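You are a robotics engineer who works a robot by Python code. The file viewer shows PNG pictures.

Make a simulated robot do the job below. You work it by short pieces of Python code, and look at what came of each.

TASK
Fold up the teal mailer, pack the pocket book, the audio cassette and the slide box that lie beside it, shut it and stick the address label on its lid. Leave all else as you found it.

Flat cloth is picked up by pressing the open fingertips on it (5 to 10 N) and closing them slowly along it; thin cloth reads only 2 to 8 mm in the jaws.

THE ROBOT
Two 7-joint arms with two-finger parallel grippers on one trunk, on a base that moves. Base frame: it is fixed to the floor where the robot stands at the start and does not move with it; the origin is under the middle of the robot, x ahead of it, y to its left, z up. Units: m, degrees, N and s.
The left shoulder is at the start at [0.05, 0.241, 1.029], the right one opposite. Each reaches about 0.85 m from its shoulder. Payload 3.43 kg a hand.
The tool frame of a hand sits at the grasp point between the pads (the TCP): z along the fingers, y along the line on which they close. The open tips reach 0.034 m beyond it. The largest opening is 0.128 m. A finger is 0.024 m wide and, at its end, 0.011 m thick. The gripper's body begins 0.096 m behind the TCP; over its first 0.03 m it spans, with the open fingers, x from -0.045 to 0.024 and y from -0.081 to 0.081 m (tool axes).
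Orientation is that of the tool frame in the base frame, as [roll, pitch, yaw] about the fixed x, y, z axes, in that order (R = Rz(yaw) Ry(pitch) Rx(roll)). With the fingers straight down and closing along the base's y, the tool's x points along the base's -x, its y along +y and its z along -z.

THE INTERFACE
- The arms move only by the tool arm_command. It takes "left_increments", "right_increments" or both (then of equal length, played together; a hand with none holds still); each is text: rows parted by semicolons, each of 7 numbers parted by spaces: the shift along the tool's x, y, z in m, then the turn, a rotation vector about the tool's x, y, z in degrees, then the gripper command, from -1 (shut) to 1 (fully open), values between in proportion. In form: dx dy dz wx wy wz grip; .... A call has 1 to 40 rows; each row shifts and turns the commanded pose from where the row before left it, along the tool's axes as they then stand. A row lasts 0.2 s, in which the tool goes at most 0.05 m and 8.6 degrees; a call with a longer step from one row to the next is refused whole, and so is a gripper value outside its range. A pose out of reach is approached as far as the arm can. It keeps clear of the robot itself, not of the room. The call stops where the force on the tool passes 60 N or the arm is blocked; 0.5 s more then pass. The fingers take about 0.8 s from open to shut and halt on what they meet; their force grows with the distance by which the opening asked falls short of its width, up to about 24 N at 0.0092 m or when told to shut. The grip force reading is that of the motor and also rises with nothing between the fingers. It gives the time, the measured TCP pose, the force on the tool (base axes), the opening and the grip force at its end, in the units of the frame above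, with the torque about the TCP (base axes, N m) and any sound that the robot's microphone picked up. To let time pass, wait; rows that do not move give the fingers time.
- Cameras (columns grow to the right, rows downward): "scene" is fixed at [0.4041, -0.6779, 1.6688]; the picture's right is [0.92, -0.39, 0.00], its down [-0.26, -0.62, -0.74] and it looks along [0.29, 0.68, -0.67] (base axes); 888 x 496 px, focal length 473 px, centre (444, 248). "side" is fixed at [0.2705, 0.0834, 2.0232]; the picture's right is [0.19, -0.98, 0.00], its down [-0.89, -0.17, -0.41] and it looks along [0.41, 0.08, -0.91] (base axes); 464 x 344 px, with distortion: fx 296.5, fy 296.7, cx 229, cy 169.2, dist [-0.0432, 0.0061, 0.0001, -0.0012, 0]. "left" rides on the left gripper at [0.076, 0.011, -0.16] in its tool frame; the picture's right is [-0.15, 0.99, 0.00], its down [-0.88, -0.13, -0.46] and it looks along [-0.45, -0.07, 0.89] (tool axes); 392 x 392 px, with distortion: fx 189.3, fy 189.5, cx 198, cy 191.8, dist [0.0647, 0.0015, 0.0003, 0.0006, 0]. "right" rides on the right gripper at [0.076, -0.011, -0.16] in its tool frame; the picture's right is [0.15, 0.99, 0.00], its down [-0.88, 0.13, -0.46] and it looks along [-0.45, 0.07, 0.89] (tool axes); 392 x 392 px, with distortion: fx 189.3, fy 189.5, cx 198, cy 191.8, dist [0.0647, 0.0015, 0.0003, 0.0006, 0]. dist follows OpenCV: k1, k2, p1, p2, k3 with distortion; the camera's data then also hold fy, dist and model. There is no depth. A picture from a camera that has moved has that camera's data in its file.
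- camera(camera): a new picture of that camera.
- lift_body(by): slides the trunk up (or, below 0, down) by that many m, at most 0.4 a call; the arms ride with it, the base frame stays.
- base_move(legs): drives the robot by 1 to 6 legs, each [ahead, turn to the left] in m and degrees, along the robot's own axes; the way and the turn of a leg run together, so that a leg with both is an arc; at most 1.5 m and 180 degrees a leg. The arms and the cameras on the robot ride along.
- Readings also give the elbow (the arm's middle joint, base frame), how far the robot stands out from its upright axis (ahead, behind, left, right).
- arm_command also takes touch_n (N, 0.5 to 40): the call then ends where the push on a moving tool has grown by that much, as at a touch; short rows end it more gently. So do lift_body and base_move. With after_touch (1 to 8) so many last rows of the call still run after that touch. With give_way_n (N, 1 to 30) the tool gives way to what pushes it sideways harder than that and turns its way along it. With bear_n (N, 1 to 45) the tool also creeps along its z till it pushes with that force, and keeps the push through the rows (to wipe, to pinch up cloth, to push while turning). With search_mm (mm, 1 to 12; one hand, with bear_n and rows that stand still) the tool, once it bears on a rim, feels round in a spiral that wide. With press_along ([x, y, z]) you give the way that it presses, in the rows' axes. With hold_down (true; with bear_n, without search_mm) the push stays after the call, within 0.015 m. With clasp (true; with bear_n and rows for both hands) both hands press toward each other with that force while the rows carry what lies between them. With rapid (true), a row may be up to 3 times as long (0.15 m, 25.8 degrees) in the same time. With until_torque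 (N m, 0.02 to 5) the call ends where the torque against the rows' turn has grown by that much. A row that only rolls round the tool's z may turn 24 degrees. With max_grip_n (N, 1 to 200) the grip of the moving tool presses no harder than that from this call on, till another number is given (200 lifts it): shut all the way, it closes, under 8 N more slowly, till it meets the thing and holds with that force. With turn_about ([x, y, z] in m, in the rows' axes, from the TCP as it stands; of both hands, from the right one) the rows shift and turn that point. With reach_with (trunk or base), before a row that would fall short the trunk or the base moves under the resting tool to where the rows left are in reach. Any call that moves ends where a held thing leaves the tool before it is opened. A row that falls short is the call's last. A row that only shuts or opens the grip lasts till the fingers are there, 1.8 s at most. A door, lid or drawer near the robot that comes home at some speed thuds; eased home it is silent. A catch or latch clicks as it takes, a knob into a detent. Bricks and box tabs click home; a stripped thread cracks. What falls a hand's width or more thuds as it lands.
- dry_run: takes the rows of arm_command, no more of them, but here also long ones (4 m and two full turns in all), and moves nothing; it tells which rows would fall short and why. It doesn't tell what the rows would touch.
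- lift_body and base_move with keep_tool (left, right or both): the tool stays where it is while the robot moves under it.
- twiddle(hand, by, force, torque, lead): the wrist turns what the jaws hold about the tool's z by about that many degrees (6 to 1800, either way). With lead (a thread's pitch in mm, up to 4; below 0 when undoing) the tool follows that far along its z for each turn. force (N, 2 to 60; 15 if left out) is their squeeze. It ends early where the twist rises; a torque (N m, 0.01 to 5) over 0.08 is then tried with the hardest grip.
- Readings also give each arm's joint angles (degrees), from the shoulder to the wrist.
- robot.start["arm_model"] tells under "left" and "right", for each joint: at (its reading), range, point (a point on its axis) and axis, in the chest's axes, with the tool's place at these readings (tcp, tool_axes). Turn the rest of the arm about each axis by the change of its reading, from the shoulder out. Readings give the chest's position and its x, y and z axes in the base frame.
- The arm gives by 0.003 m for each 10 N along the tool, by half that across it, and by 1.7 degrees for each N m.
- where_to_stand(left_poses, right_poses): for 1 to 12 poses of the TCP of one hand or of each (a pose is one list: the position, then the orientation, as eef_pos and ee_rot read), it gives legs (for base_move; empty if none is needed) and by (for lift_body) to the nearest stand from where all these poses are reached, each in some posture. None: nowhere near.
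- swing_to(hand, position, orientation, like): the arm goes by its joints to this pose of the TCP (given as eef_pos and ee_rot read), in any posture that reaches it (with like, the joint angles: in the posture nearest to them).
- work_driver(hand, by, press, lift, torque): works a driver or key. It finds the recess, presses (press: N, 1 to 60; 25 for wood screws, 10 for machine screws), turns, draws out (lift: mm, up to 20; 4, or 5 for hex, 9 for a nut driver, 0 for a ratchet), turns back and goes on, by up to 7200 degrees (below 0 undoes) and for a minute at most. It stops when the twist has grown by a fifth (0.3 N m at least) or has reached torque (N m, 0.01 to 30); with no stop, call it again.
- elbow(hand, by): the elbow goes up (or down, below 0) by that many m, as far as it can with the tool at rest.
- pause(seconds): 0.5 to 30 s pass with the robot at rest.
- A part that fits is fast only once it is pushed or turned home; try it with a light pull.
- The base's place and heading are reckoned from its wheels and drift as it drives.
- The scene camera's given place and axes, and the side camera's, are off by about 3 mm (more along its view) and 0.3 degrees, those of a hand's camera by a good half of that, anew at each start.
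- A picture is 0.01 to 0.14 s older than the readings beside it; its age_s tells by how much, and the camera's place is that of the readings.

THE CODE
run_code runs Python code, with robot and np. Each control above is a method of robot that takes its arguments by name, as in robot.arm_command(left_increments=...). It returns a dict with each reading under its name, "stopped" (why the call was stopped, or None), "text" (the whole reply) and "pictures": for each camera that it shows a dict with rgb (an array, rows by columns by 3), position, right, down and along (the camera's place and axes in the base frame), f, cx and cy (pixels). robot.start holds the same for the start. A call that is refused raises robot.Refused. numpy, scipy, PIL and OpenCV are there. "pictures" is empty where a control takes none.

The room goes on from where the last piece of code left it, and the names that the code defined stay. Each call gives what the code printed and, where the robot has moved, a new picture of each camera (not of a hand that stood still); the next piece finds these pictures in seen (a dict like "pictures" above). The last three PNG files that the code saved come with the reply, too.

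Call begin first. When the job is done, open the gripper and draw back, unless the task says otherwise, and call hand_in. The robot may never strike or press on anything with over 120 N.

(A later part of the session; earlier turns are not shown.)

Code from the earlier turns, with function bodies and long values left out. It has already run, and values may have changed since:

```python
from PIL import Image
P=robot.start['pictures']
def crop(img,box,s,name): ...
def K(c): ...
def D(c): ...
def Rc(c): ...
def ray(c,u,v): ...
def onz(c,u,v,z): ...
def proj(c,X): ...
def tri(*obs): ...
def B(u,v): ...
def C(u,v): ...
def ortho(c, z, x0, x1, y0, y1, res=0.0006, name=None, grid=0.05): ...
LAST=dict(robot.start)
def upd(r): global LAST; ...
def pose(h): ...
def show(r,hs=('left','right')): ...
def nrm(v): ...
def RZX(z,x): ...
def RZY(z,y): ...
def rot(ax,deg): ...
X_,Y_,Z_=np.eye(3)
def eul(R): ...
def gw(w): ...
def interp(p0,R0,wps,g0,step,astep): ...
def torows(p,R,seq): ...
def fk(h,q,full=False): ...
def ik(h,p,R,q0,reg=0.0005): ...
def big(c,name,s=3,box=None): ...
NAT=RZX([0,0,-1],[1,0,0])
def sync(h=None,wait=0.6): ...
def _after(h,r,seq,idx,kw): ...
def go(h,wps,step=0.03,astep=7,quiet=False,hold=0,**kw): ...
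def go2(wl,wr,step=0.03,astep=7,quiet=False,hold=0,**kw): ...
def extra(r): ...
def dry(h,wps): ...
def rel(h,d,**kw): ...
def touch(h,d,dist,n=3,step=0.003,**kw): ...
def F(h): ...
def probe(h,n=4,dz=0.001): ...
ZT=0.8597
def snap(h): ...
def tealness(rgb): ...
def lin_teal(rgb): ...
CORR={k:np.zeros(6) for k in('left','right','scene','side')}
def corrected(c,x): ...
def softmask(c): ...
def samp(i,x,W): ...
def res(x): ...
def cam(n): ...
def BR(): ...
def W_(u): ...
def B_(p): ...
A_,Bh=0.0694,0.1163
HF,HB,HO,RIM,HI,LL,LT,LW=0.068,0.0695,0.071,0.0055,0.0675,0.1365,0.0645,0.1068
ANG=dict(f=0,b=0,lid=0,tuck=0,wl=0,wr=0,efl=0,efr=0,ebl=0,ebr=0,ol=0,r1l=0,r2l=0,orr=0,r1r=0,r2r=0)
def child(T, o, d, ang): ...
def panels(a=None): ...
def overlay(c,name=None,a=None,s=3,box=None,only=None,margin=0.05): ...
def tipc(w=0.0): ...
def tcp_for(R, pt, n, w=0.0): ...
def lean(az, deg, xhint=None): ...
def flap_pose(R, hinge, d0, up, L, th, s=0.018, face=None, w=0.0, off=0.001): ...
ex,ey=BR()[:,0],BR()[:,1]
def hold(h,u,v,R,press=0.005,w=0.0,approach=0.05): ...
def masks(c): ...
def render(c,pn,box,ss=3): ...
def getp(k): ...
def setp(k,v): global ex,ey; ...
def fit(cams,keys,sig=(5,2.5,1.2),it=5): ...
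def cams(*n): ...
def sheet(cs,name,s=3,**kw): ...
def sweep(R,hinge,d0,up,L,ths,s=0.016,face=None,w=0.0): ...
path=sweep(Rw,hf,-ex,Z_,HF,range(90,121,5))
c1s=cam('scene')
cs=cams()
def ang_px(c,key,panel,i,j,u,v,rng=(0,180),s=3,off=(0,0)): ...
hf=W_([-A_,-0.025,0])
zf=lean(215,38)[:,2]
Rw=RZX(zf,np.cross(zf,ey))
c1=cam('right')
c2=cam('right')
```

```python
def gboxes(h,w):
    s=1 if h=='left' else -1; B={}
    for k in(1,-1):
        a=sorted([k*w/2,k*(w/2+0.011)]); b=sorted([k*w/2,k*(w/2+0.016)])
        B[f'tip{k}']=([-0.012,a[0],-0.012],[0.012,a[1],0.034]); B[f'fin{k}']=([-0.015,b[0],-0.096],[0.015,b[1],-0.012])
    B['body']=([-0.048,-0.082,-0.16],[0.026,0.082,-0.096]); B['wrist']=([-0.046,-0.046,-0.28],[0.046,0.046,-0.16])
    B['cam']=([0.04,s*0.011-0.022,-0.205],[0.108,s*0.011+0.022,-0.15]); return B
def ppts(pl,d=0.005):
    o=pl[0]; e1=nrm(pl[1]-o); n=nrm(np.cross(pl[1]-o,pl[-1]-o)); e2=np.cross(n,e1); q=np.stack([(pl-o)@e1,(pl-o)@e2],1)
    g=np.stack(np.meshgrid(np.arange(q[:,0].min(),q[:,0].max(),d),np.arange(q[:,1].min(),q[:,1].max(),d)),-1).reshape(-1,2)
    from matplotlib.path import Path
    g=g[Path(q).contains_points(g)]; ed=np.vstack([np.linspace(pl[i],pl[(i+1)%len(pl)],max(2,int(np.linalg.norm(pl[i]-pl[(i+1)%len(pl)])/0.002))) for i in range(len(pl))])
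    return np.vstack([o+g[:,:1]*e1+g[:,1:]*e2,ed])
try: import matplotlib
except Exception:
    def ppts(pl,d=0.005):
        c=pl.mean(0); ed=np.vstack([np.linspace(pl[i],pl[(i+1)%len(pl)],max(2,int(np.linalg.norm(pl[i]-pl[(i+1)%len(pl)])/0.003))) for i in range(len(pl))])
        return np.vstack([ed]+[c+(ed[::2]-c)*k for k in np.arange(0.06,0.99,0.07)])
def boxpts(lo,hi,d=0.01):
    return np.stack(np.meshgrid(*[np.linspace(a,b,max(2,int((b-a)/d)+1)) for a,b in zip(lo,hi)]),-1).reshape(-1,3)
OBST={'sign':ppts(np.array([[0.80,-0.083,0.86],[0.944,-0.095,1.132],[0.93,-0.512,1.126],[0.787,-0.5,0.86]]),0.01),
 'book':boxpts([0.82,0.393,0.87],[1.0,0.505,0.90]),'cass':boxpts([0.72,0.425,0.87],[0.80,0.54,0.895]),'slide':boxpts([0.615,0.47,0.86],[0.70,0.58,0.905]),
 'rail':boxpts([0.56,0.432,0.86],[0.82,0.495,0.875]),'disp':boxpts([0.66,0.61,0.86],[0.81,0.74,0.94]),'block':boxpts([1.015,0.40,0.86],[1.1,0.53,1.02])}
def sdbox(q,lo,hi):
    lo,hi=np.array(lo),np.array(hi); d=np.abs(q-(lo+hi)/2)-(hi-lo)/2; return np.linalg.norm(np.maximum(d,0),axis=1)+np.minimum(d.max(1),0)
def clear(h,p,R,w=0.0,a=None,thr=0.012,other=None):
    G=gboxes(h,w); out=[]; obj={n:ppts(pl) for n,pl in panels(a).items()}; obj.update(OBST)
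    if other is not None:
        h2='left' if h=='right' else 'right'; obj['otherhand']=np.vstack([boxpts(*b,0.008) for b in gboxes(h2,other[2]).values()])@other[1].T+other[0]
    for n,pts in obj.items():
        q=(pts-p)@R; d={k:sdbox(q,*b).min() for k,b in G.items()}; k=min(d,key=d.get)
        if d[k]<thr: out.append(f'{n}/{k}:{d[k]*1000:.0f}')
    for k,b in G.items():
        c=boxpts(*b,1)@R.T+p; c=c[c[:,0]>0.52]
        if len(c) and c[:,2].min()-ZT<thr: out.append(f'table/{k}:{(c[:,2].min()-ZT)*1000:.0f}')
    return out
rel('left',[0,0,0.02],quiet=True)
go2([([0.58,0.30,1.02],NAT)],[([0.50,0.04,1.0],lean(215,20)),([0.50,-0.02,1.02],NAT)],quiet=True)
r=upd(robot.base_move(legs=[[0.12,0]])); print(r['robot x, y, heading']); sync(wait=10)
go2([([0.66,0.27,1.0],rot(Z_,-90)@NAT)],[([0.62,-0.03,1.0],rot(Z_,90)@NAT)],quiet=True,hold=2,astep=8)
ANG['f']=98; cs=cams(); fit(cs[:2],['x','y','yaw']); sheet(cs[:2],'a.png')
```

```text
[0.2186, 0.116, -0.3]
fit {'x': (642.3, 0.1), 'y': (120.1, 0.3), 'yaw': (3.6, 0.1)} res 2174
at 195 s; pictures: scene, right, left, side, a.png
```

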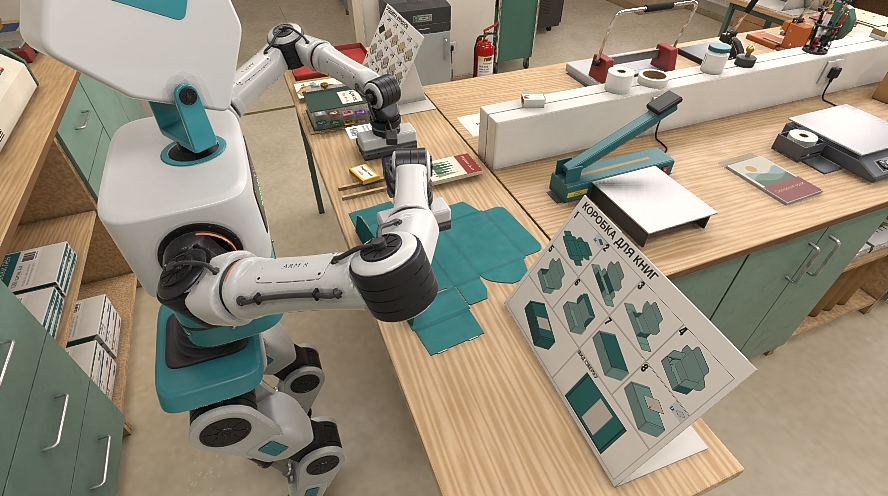

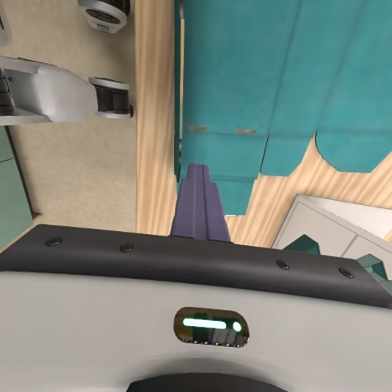

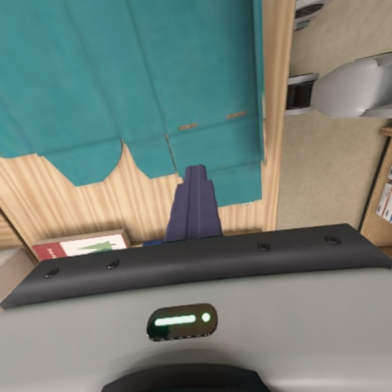

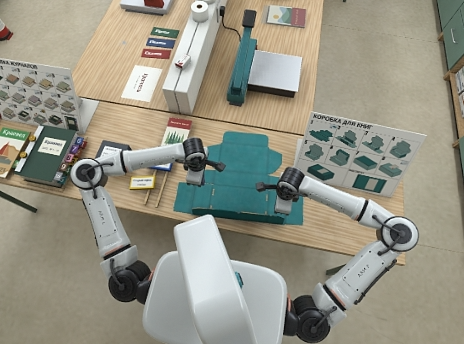

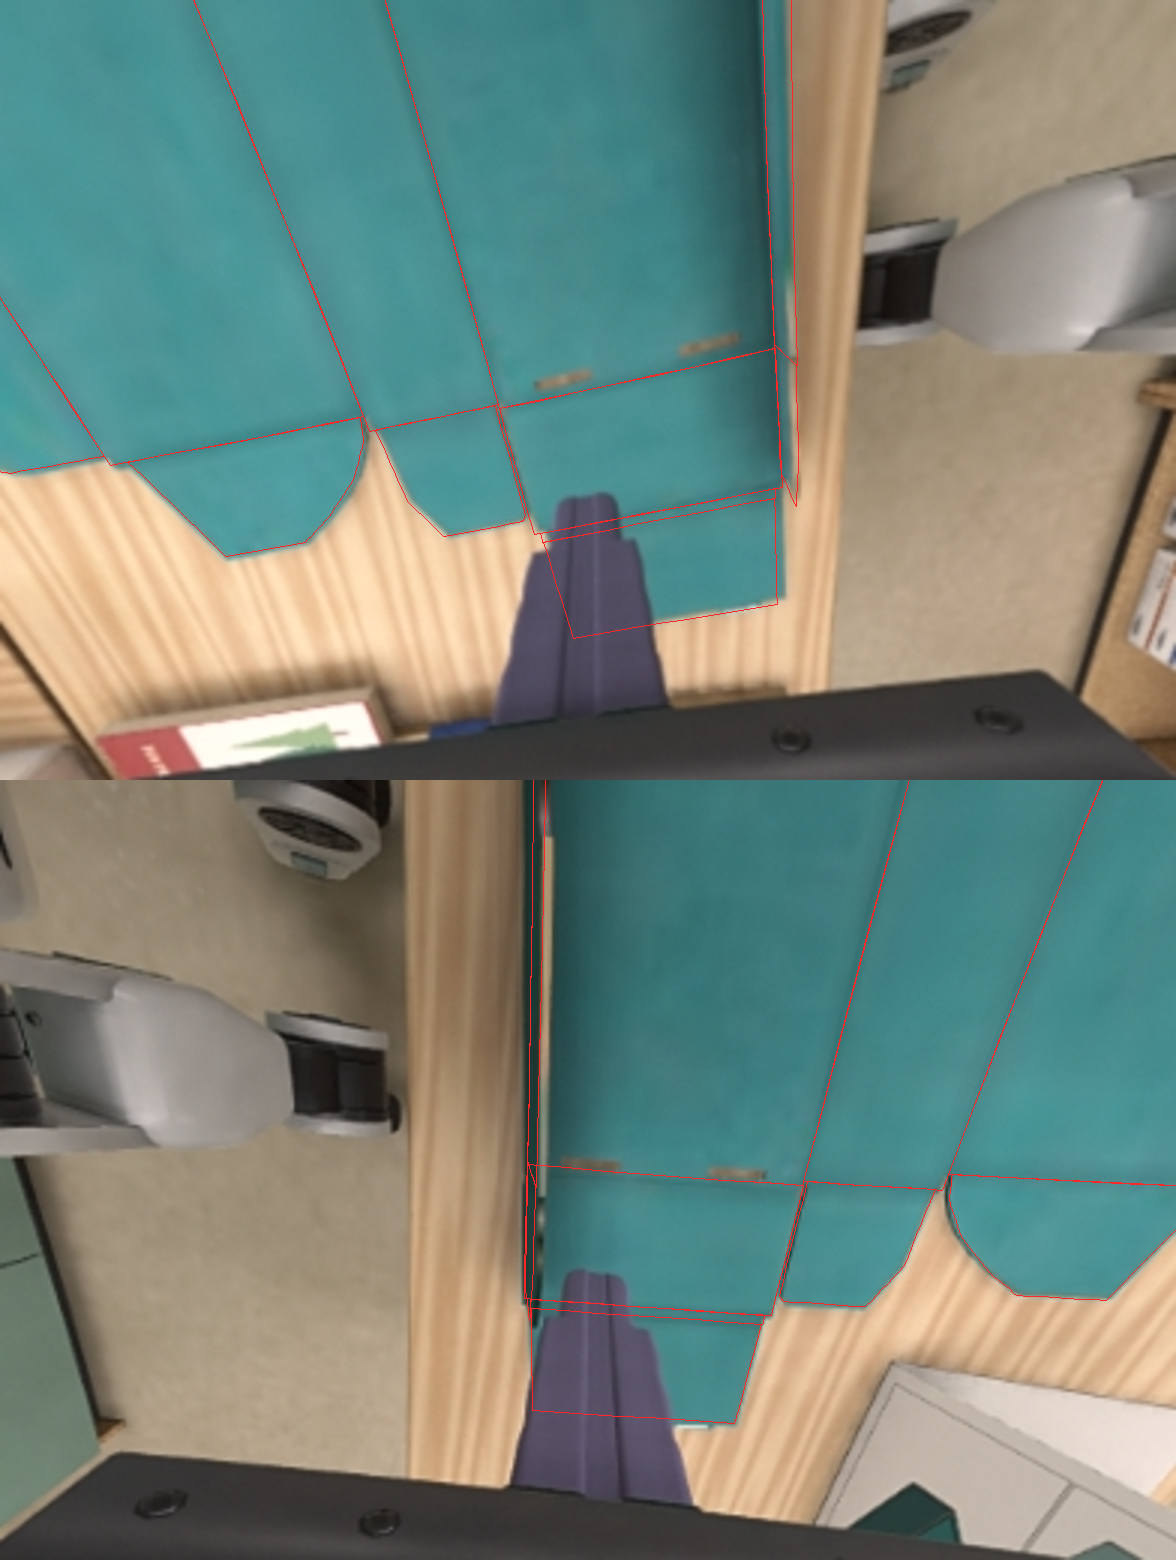

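```python
fit(cs,['x','y','yaw'],sig=(2,1.2)); ANG['f']=99
def pinchF(th,v=0.0,r=0.052,xs=1,tilt=0):
    t=np.radians(th); d=-np.cos(t)*ex+np.sin(t)*Z_; n=np.cross(ey,d)
    R=rot(n,tilt)@RZX(-d,xs*ey); return W_([-A_,v,0])+d*r,R
p,R=pinchF(99)
go('left',[([0.66,0.40,1.02],rot(Z_,-90)@NAT)],quiet=True)
go('right',[(p-R[:,2]*0.07,R,gw(0.03))],quiet=True,hold=2)
go('right',[(p,R)],step=0.015,hold=2)
overlay(cam('right'),'a.png')
go('right',[(p,R,-1)],hold=4)
```

```text
fit {'x': (642.3, 0.1), 'y': (119.2, 0.2), 'yaw': (3.9, 0.0)} res 3698
right [0.5795, 0.1182, 0.9102] [-171.1, -0.1, 94.1] F [0.1, 0.2, 1.0] T [-0.01, -0.04, -0.01] w 0.03 ff 0.1 q [101.4, 10.6, -108.6, 99.1, -71.9, 73.8, -11.4]
right [0.5788, 0.1163, 0.91] [-171.0, -0.2, 94.1] F [-0.2, 0.2, -0.1] T [0.0, 0.03, 0.05] w 0.0026 ff 23.7 q [101.4, 10.8, -108.6, 99.3, -71.9, 73.8, -11.5]
at 201 s; pictures: scene, right, left, side, a.png
```

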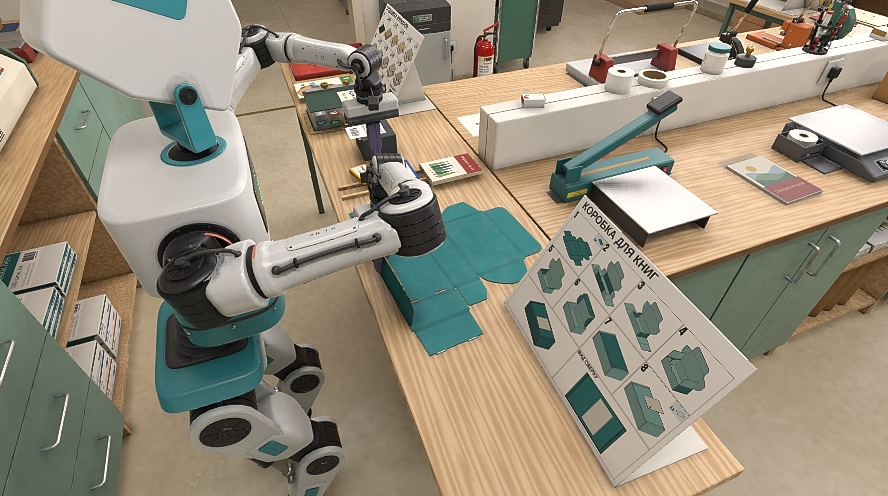

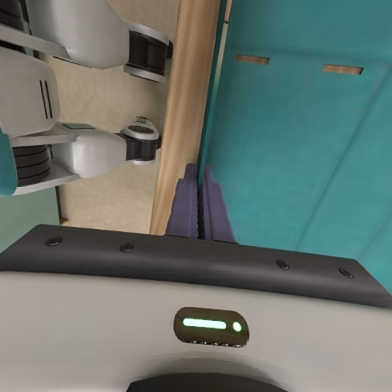

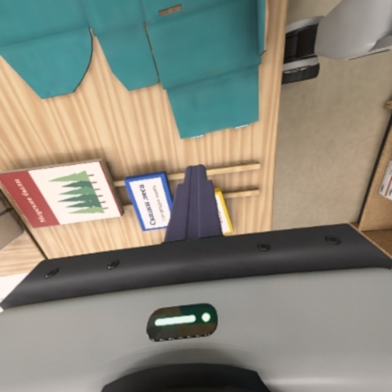

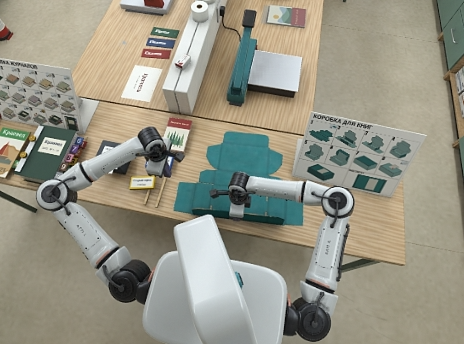

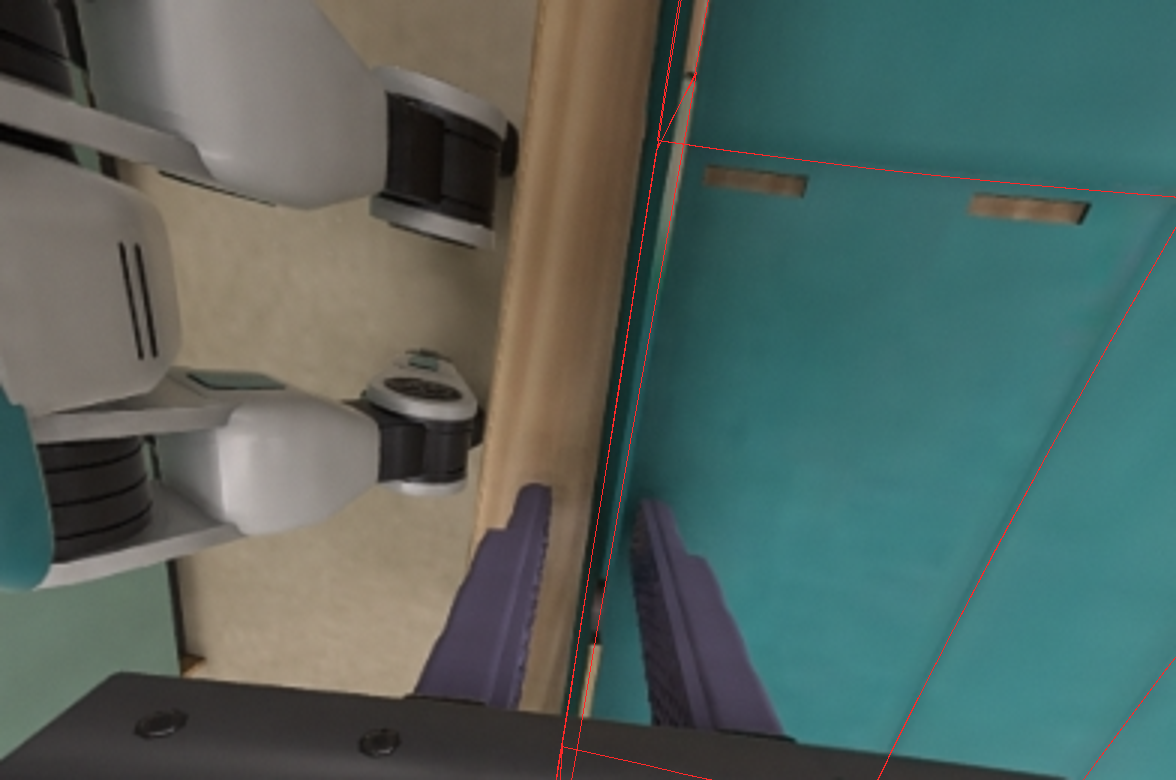

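```python
setp('x',625);setp('y',110);setp('yaw',0.0)
p,R=pinchF(95); go('right',[(p+[0,0,0.001],R)],step=0.005,astep=1.5,hold=2)
wp=[pinchF(t) for t in(90,85,80,75,70)]; wp=[(p+[0,0,0.001],R) for p,R in wp]
go('right',wp,step=0.005,astep=3,hold=3)
Rrod=lean(90,65,[0,0,1]); print(Rrod)
dry('left',[([0.74,0.36,1.0],lean(90,40,[0,0,1])),([0.80,0.33,0.95],Rrod),([0.80,0.21,0.89],Rrod)])
go('left',[([0.74,0.36,1.0],lean(90,40,[0,0,1])),([0.79,0.345,0.94],Rrod)],hold=2)
sheet([cam('left'),cam('scene')],'a.png')
```

```text
right [0.5606, 0.1112, 0.9144] [-174.8, -0.2, 90.2] F [-0.1, 0.0, -1.3] T [-0.01, 0.01, -0.01] w 0.0026 ff 24.5 q [105.0, 12.3, -110.5, 108.0, -75.2, 69.3, -0.8]
right [0.5373, 0.111, 0.9117] [159.9, 0.0, 90.0] F [0.8, 0.1, -0.9] T [-0.01, 0.07, 0.02] w 0.0026 ff 23.7 q [114.2, 2.5, -115.7, 127.7, -102.8, 67.4, 36.8]
[[-0.     -1.     -0.    ]
 [-0.4226  0.     -0.9063]
 [ 0.9063  0.     -0.4226]]
DRY left 5 every row is in reach
left [0.7888, 0.3439, 0.9402] [179.7, -65.1, -89.7] F [0.2, -0.4, -0.2] T [-0.01, 0.01, -0.03] w 0.0 ff 18.4 q [75.6, 44.1, -90.2, 48.0, -24.3, 80.4, -101.4]
at 208 s; pictures: scene, right, left, side, a.png
```

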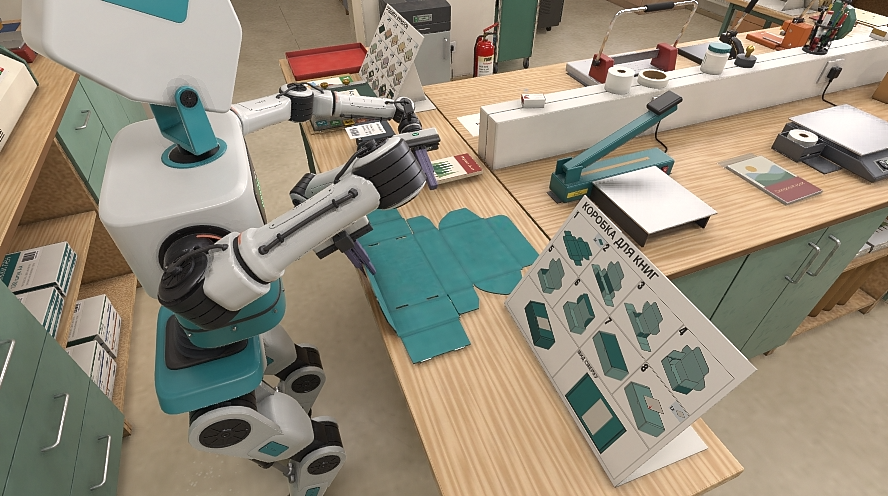

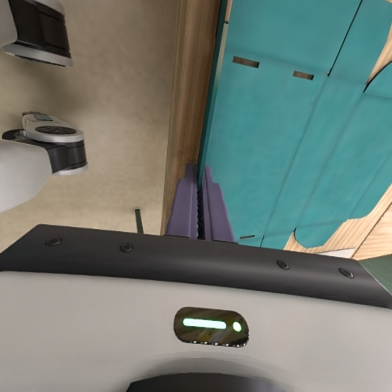

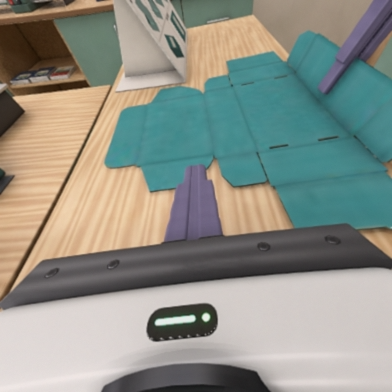

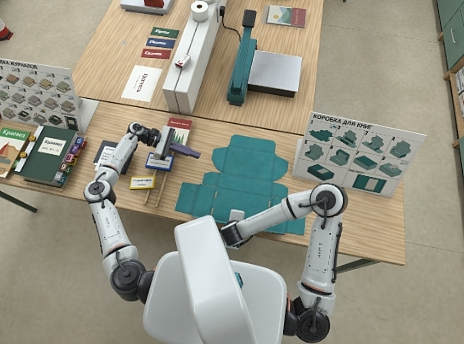

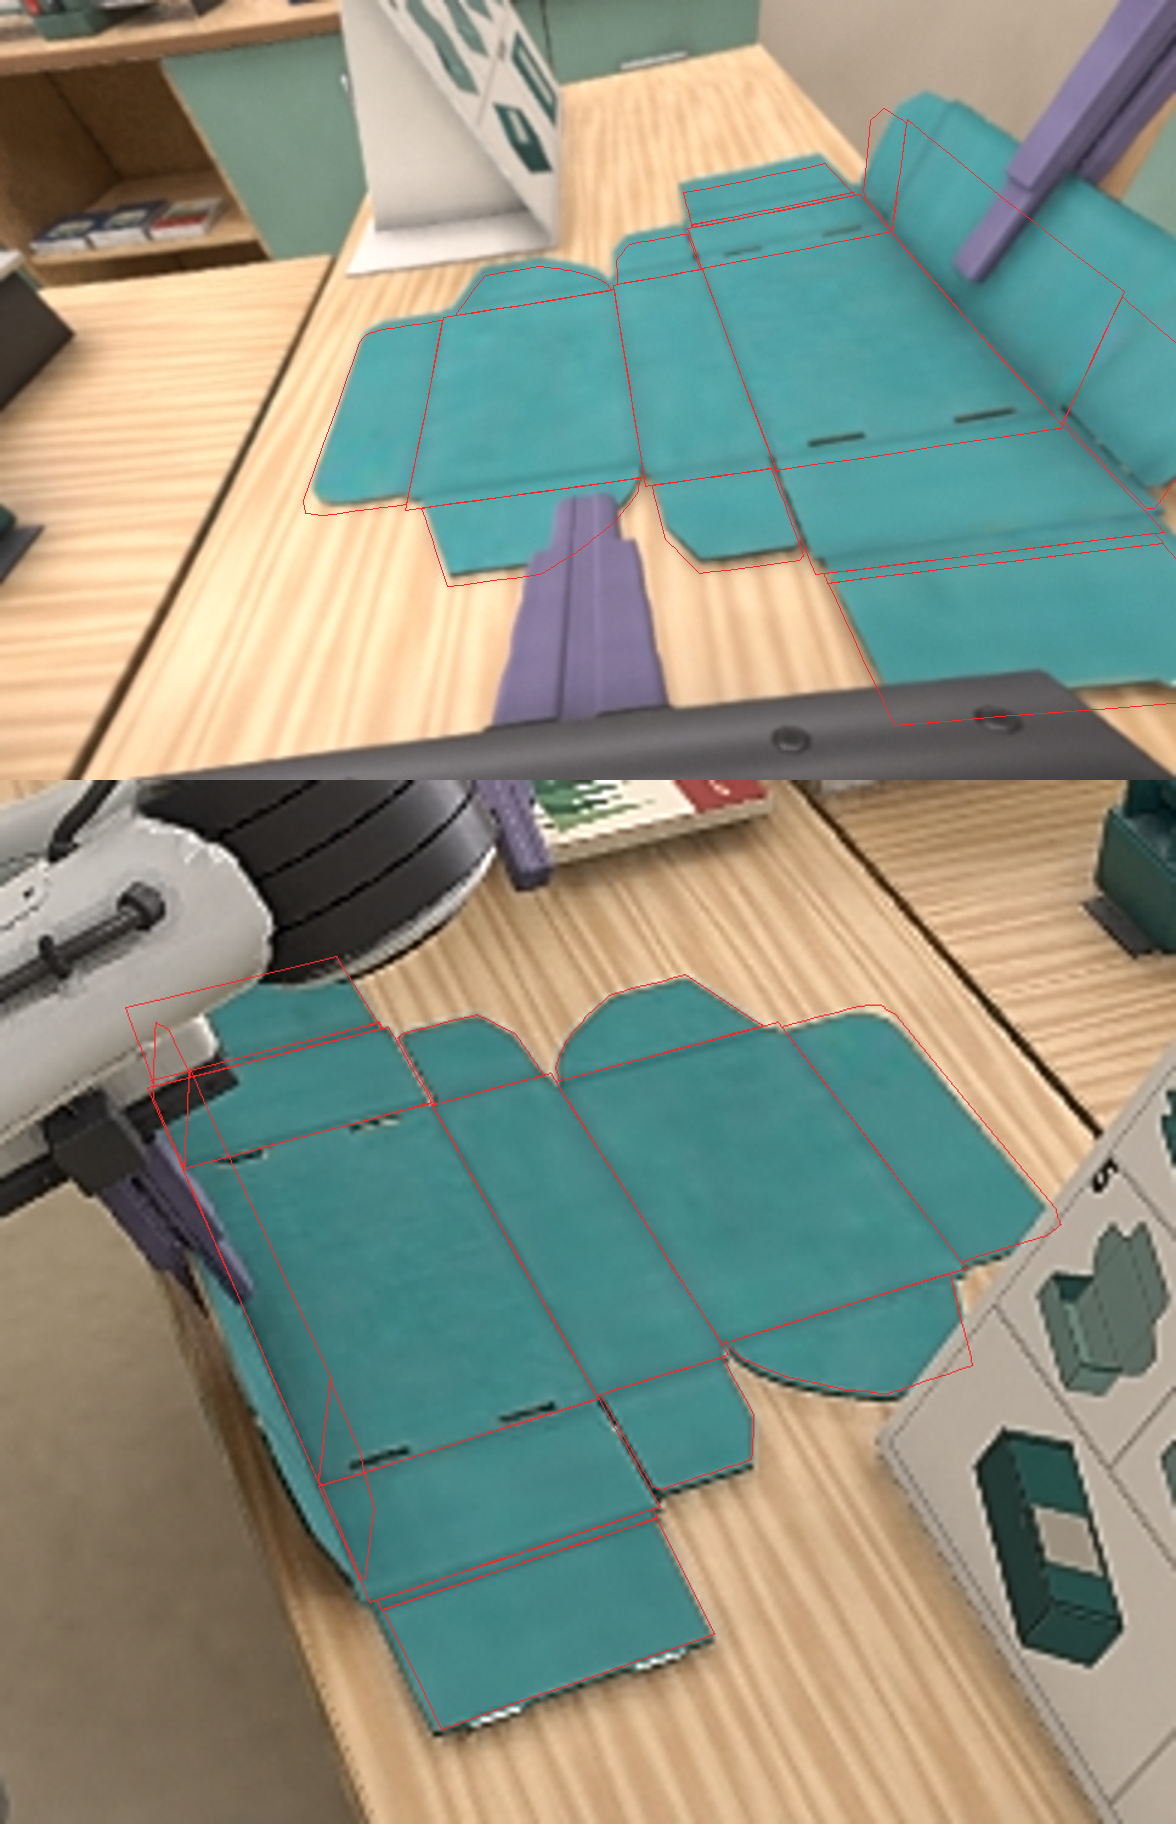

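```python
p,R=pinchF(64); go('right',[(p+[0.005,0,0.035],R)],step=0.008,astep=2,hold=3)
cl,cS,cD=cam('left'),cam('scene'),cam('side'); big(cl,'a.png',3,(0,0,392,240)); big(cS,'b.png',5,(340,190,560,380))
```

```text
right [0.5344, 0.111, 0.9417] [153.9, 0.0, 89.9] F [-0.2, 0.1, -0.8] T [0.0, 0.08, 0.01] w 0.0026 ff 23.9 q [119.1, 1.6, -111.7, 131.6, -102.5, 72.0, 41.4]
at 210 s; pictures: scene, right, side, a.png, b.png
```

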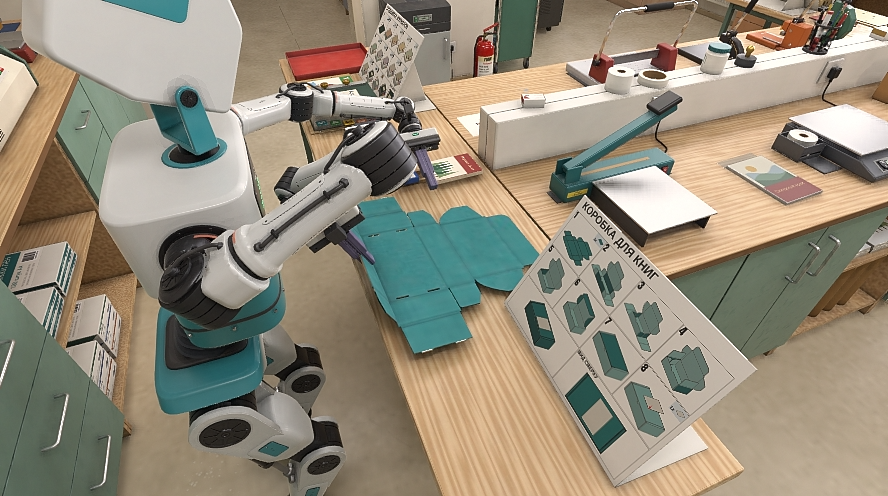

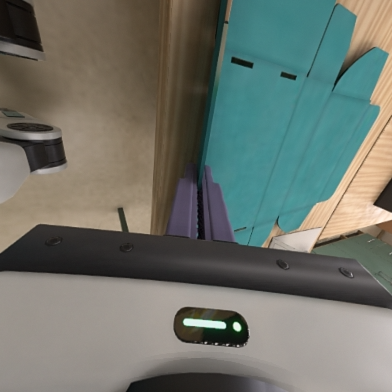

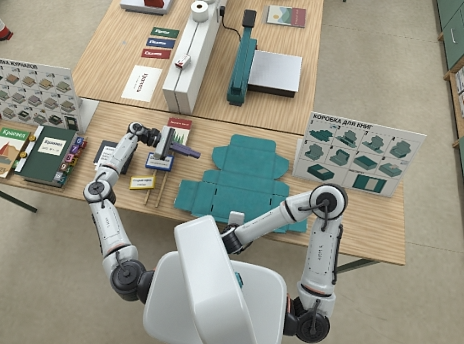

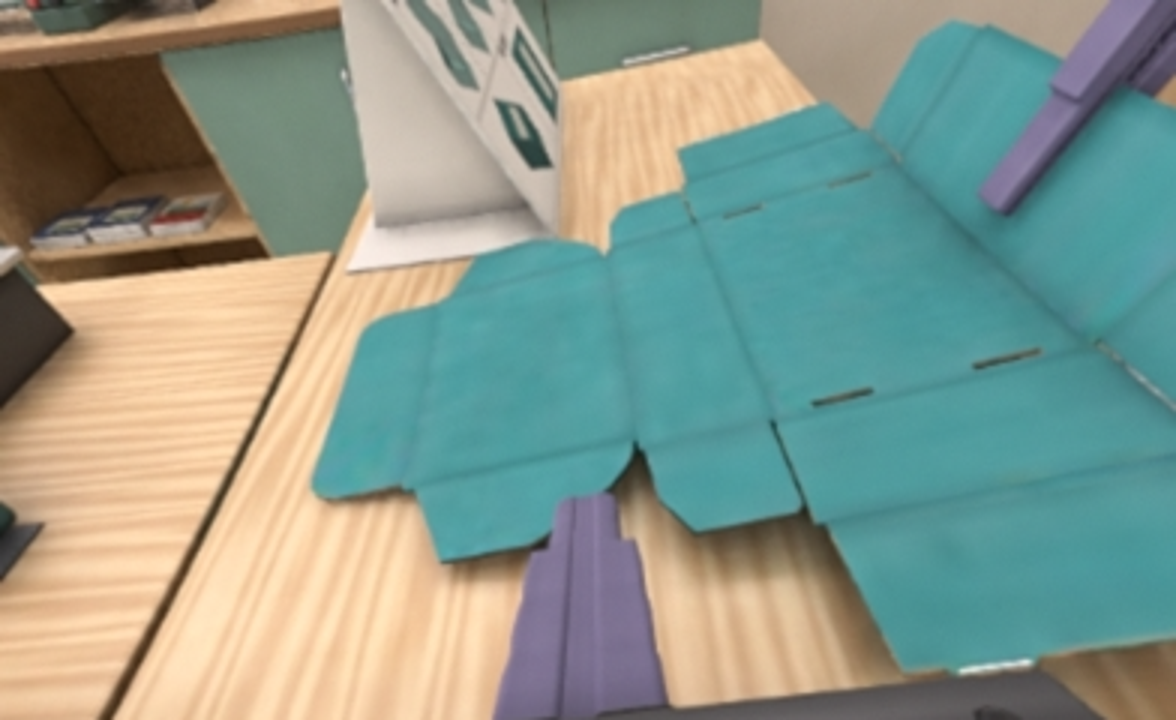

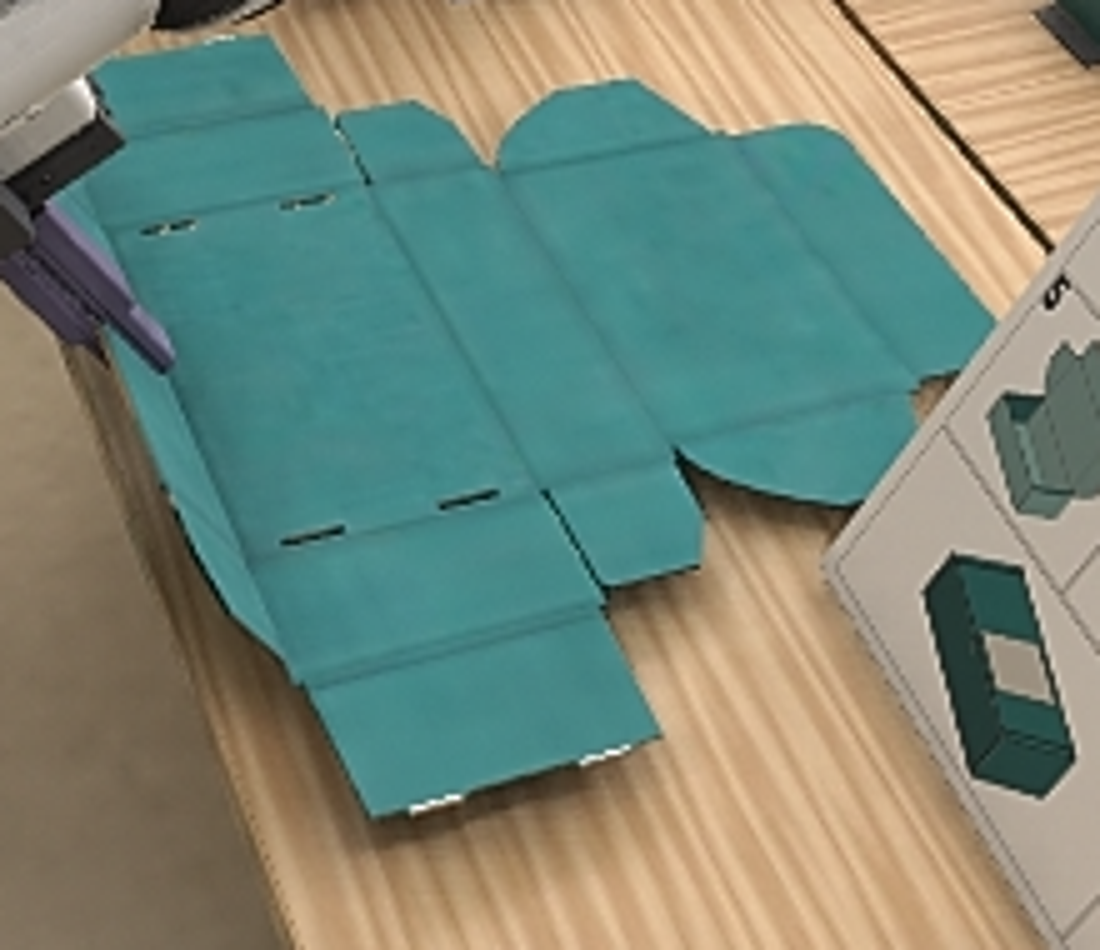

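```python
def onplane(c,u,v,n,p0,s=3,off=(0,0)):
    o,d=ray(c,u/s-0.5+off[0],v/s-0.5+off[1]); n=np.array(n,float); return o+d*((np.array(p0)-o)@n)/(d@n)
for nm,(u,v),y in [('ear',(695,532),0.289),('ear2',(803,510),0.289),('wing',(443,562),0.277),('notch',(636,440),0.219),('backcr',(774,420),0.227),('tuckcr',(405,488),0.218)]:
    print(nm,onplane(cl,u,v,Y_,[0,y,0])-[0,0,ZT])
```

```text
ear [0.7463 0.289  0.0301]
ear2 [0.7013 0.289  0.0349]
wing [0.8643 0.277  0.0186]
notch [0.7651 0.219  0.0275]
backcr [0.698  0.227  0.0336]
tuckcr [0.8926 0.218  0.0162]
at 210 s; pictures: none, as the robot has not moved
```

```python
rel('right',[0,0,0.045],step=0.01,quiet=True,hold=2)
cl=cam('left'); big(cl,'a.png',3,(0,0,392,240))
def from_tip(t,R): return np.array(t,float)-R[:,2]*0.034
for t in([0.812,0.31,ZT+0.03],[0.812,0.285,ZT+0.015],[0.812,0.19,ZT+0.015]):
    print([s for s in clear('left',from_tip(t,Rrod),Rrod,thr=0.02) if s.split('/')[0] in list(OBST)+['table']])
```

```text
['book/body:4', 'cass/body:7', 'table/tip1:19', 'table/tip-1:19']
['book/body:-8', 'cass/body:-5', 'rail/body:14', 'table/tip1:4', 'table/tip-1:4']
['book/body:15', 'table/tip1:4', 'table/tip-1:4']
at 211 s; pictures: scene, right, side, a.png
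```

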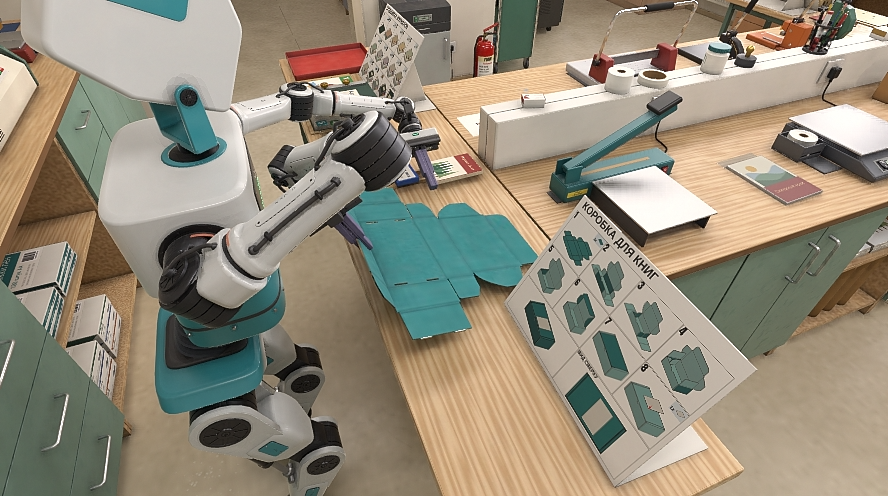

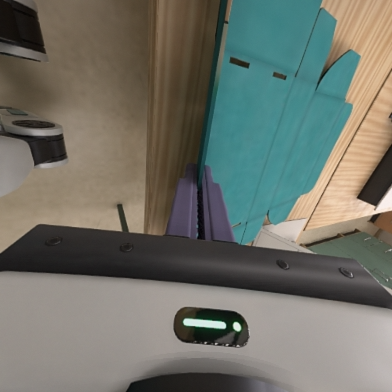

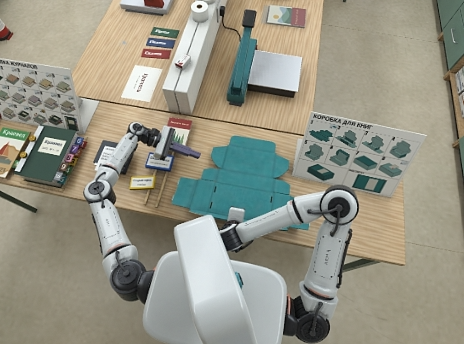

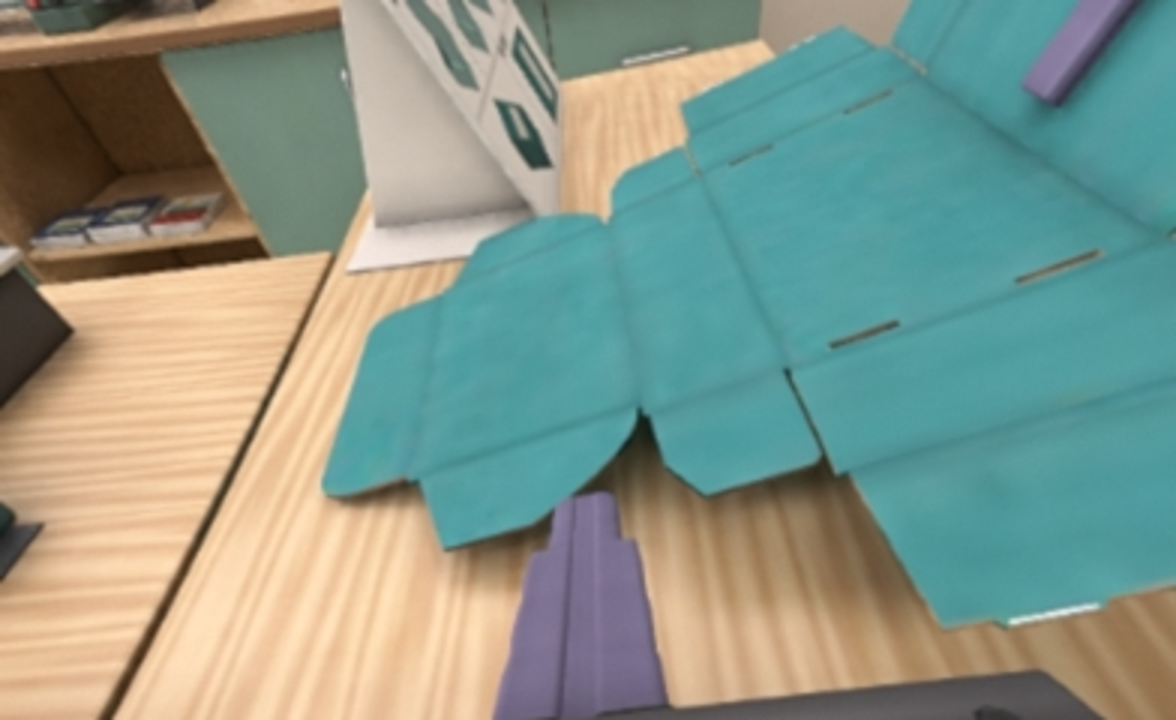

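```python
for nm,(u,v),y in [('ear',(705,494),0.289),('wing',(446,549),0.277),('wing2',(535,525),0.277),('notch',(640,408),0.219)]:
    print(nm,onplane(cl,u,v,Y_,[0,y,0])-[0,0,ZT])
def tp(t,R): return (from_tip(t,R),R)
R52=lean(90,52,[0,0,1]); R60=lean(90,60,[0,0,1]); R63=lean(90,63,[0,0,1])
wp=[tp([0.803,0.305,ZT+0.05],R52),tp([0.803,0.29,ZT+0.016],R52),tp([0.803,0.25,ZT+0.015],R52),tp([0.803,0.22,ZT+0.015],R60),tp([0.803,0.19,ZT+0.016],R63)]
for p,R in wp: print([s for s in clear('left',p,R,thr=0.02) if s.split('/')[0] in list(OBST)+['table']])
go('left',wp[:2],step=0.012,hold=2)
big(cam('left'),'a.png',3,(0,0,392,240))
go('left',wp[2:],step=0.008,astep=3,hold=2)
big(cam('left'),'b.png',3,(0,0,392,240))
```

```text
ear [0.7425 0.289  0.0524]
wing [0.8597 0.277  0.0275]
wing2 [0.8161 0.277  0.0355]
notch [0.7617 0.219  0.0465]
[]
['book/body:18', 'table/tip1:7', 'table/tip-1:7']
['table/tip1:6', 'table/tip-1:6']
['book/body:17', 'table/tip1:5', 'table/tip-1:5']
['table/tip1:5', 'table/tip-1:5']
left [0.8034, 0.3165, 0.8969] [180.0, -52.2, -89.8] F [-0.1, -0.4, 0.0] T [0.0, -0.03, 0.01] w 0.0 ff 19.1 q [78.0, 39.7, -94.9, 50.6, -34.6, 71.7, -95.7]
left [0.8039, 0.2228, 0.893] [-179.8, -63.1, -89.7] F [0.3, 3.4, 0.0] T [-0.05, 0.0, 0.05] w 0.0 ff 19.2 q [72.7, 33.4, -91.7, 52.3, -26.9, 64.3, -97.6]
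at 216 s; pictures: scene, left, side, a.png, b.png
```

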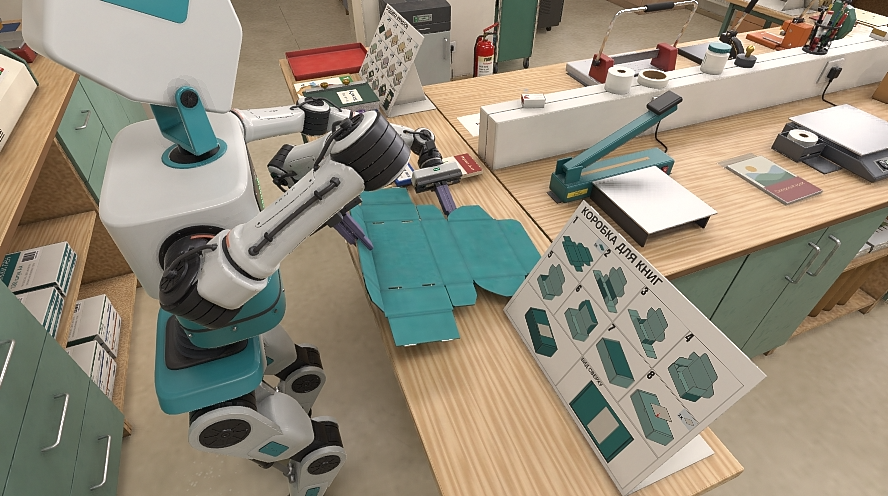

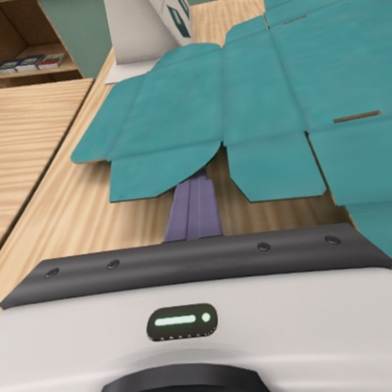

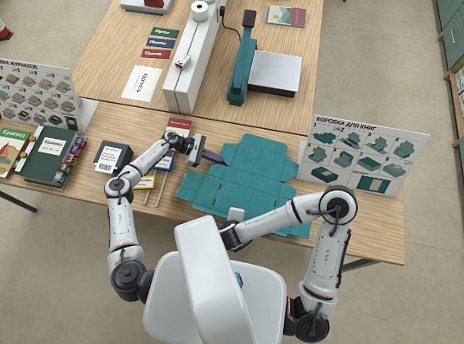

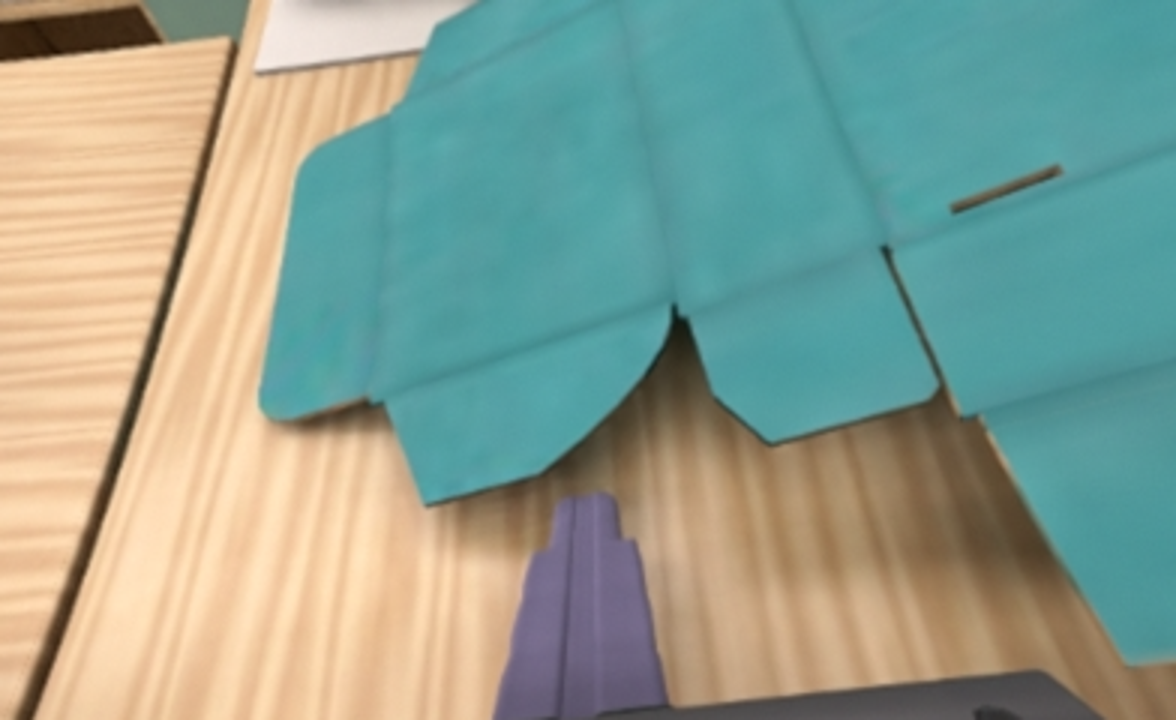

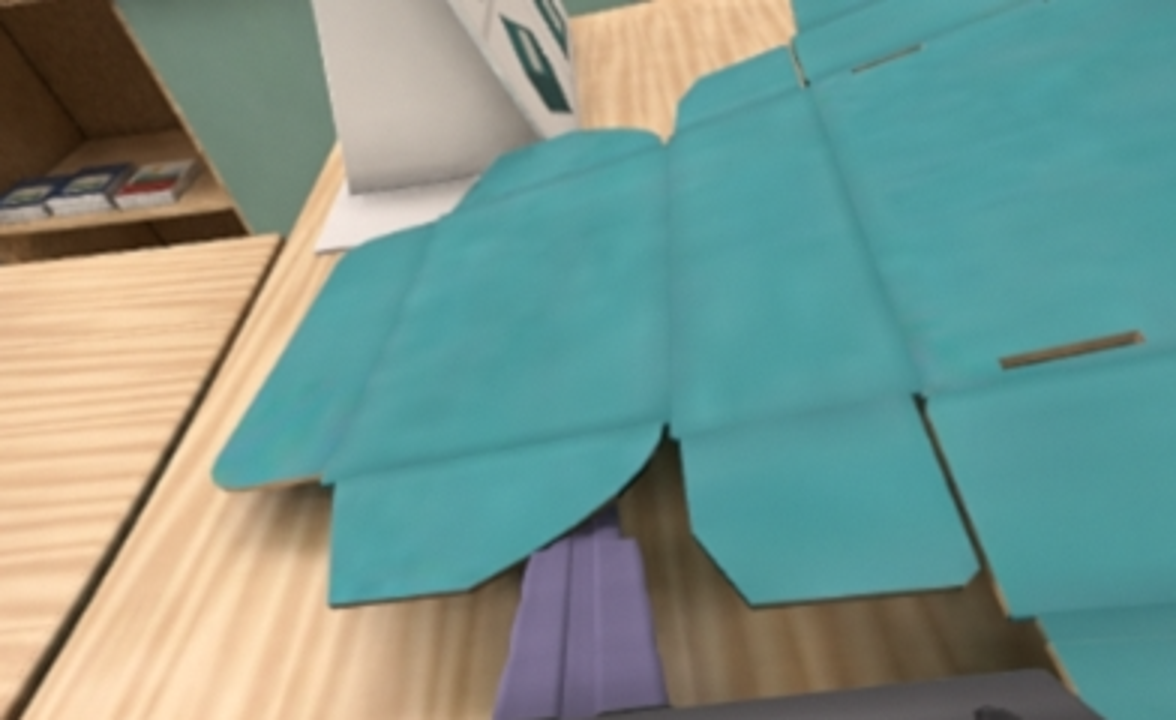

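```python
show(robot.pause(seconds=0.5))
cS=cam('scene'); s0=corrected(P['scene'],CORR['scene'])
Image.fromarray(np.hstack([s0['rgb'][180:,480:780],cS['rgb'][180:,480:780]])).resize((1500,790),Image.BICUBIC).save('a.png')
print(onz(s0,505,304,ZT),onz(cS,503,310,ZT),onz(s0,615,486,ZT),onz(cS,623,494,ZT))
go('left',[tp([0.803,0.24,ZT+0.015],R60)],step=0.008,astep=3,hold=2)
show(LAST,('right',))
big(cam('left'),'b.png',3,(0,0,392,240))
```

```text
left [0.8038, 0.2225, 0.893] [-179.8, -63.1, -89.7] F [0.9, 2.6, -0.5] T [-0.04, 0.0, 0.04] w 0.0 ff 19.2 q [72.7, 33.4, -91.7, 52.3, -26.9, 64.2, -97.6]
right [0.5346, 0.1118, 0.9873] [154.1, 0.3, 88.6] F [-0.1, -2.8, 0.4] T [-0.13, 0.13, -0.73] w 0.0047 ff 24.3 q [123.9, 4.6, -105.3, 130.8, -93.0, 74.5, 36.5]
[ 0.8053 -0.0843  0.8597] [ 0.7928 -0.0981  0.8597] [ 0.7866 -0.5037  0.8597] [ 0.7908 -0.5191  0.8597]
left [0.8043, 0.2702, 0.8931] [-179.8, -60.2, -90.0] F [0.3, 0.8, -0.4] T [0.0, 0.01, 0.04] w 0.0 ff 19.2 q [73.9, 36.4, -91.8, 49.7, -28.8, 69.6, -98.6]
right [0.5347, 0.112, 0.9874] [153.9, 0.0, 90.0] F [0.6, -0.3, -1.0] T [0.04, 0.06, -0.02] w 0.0026 ff 24.0 q [123.8, 5.2, -105.3, 131.3, -93.9, 73.9, 35.6]
at 219 s; pictures: scene, left, side, a.png, b.png
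```

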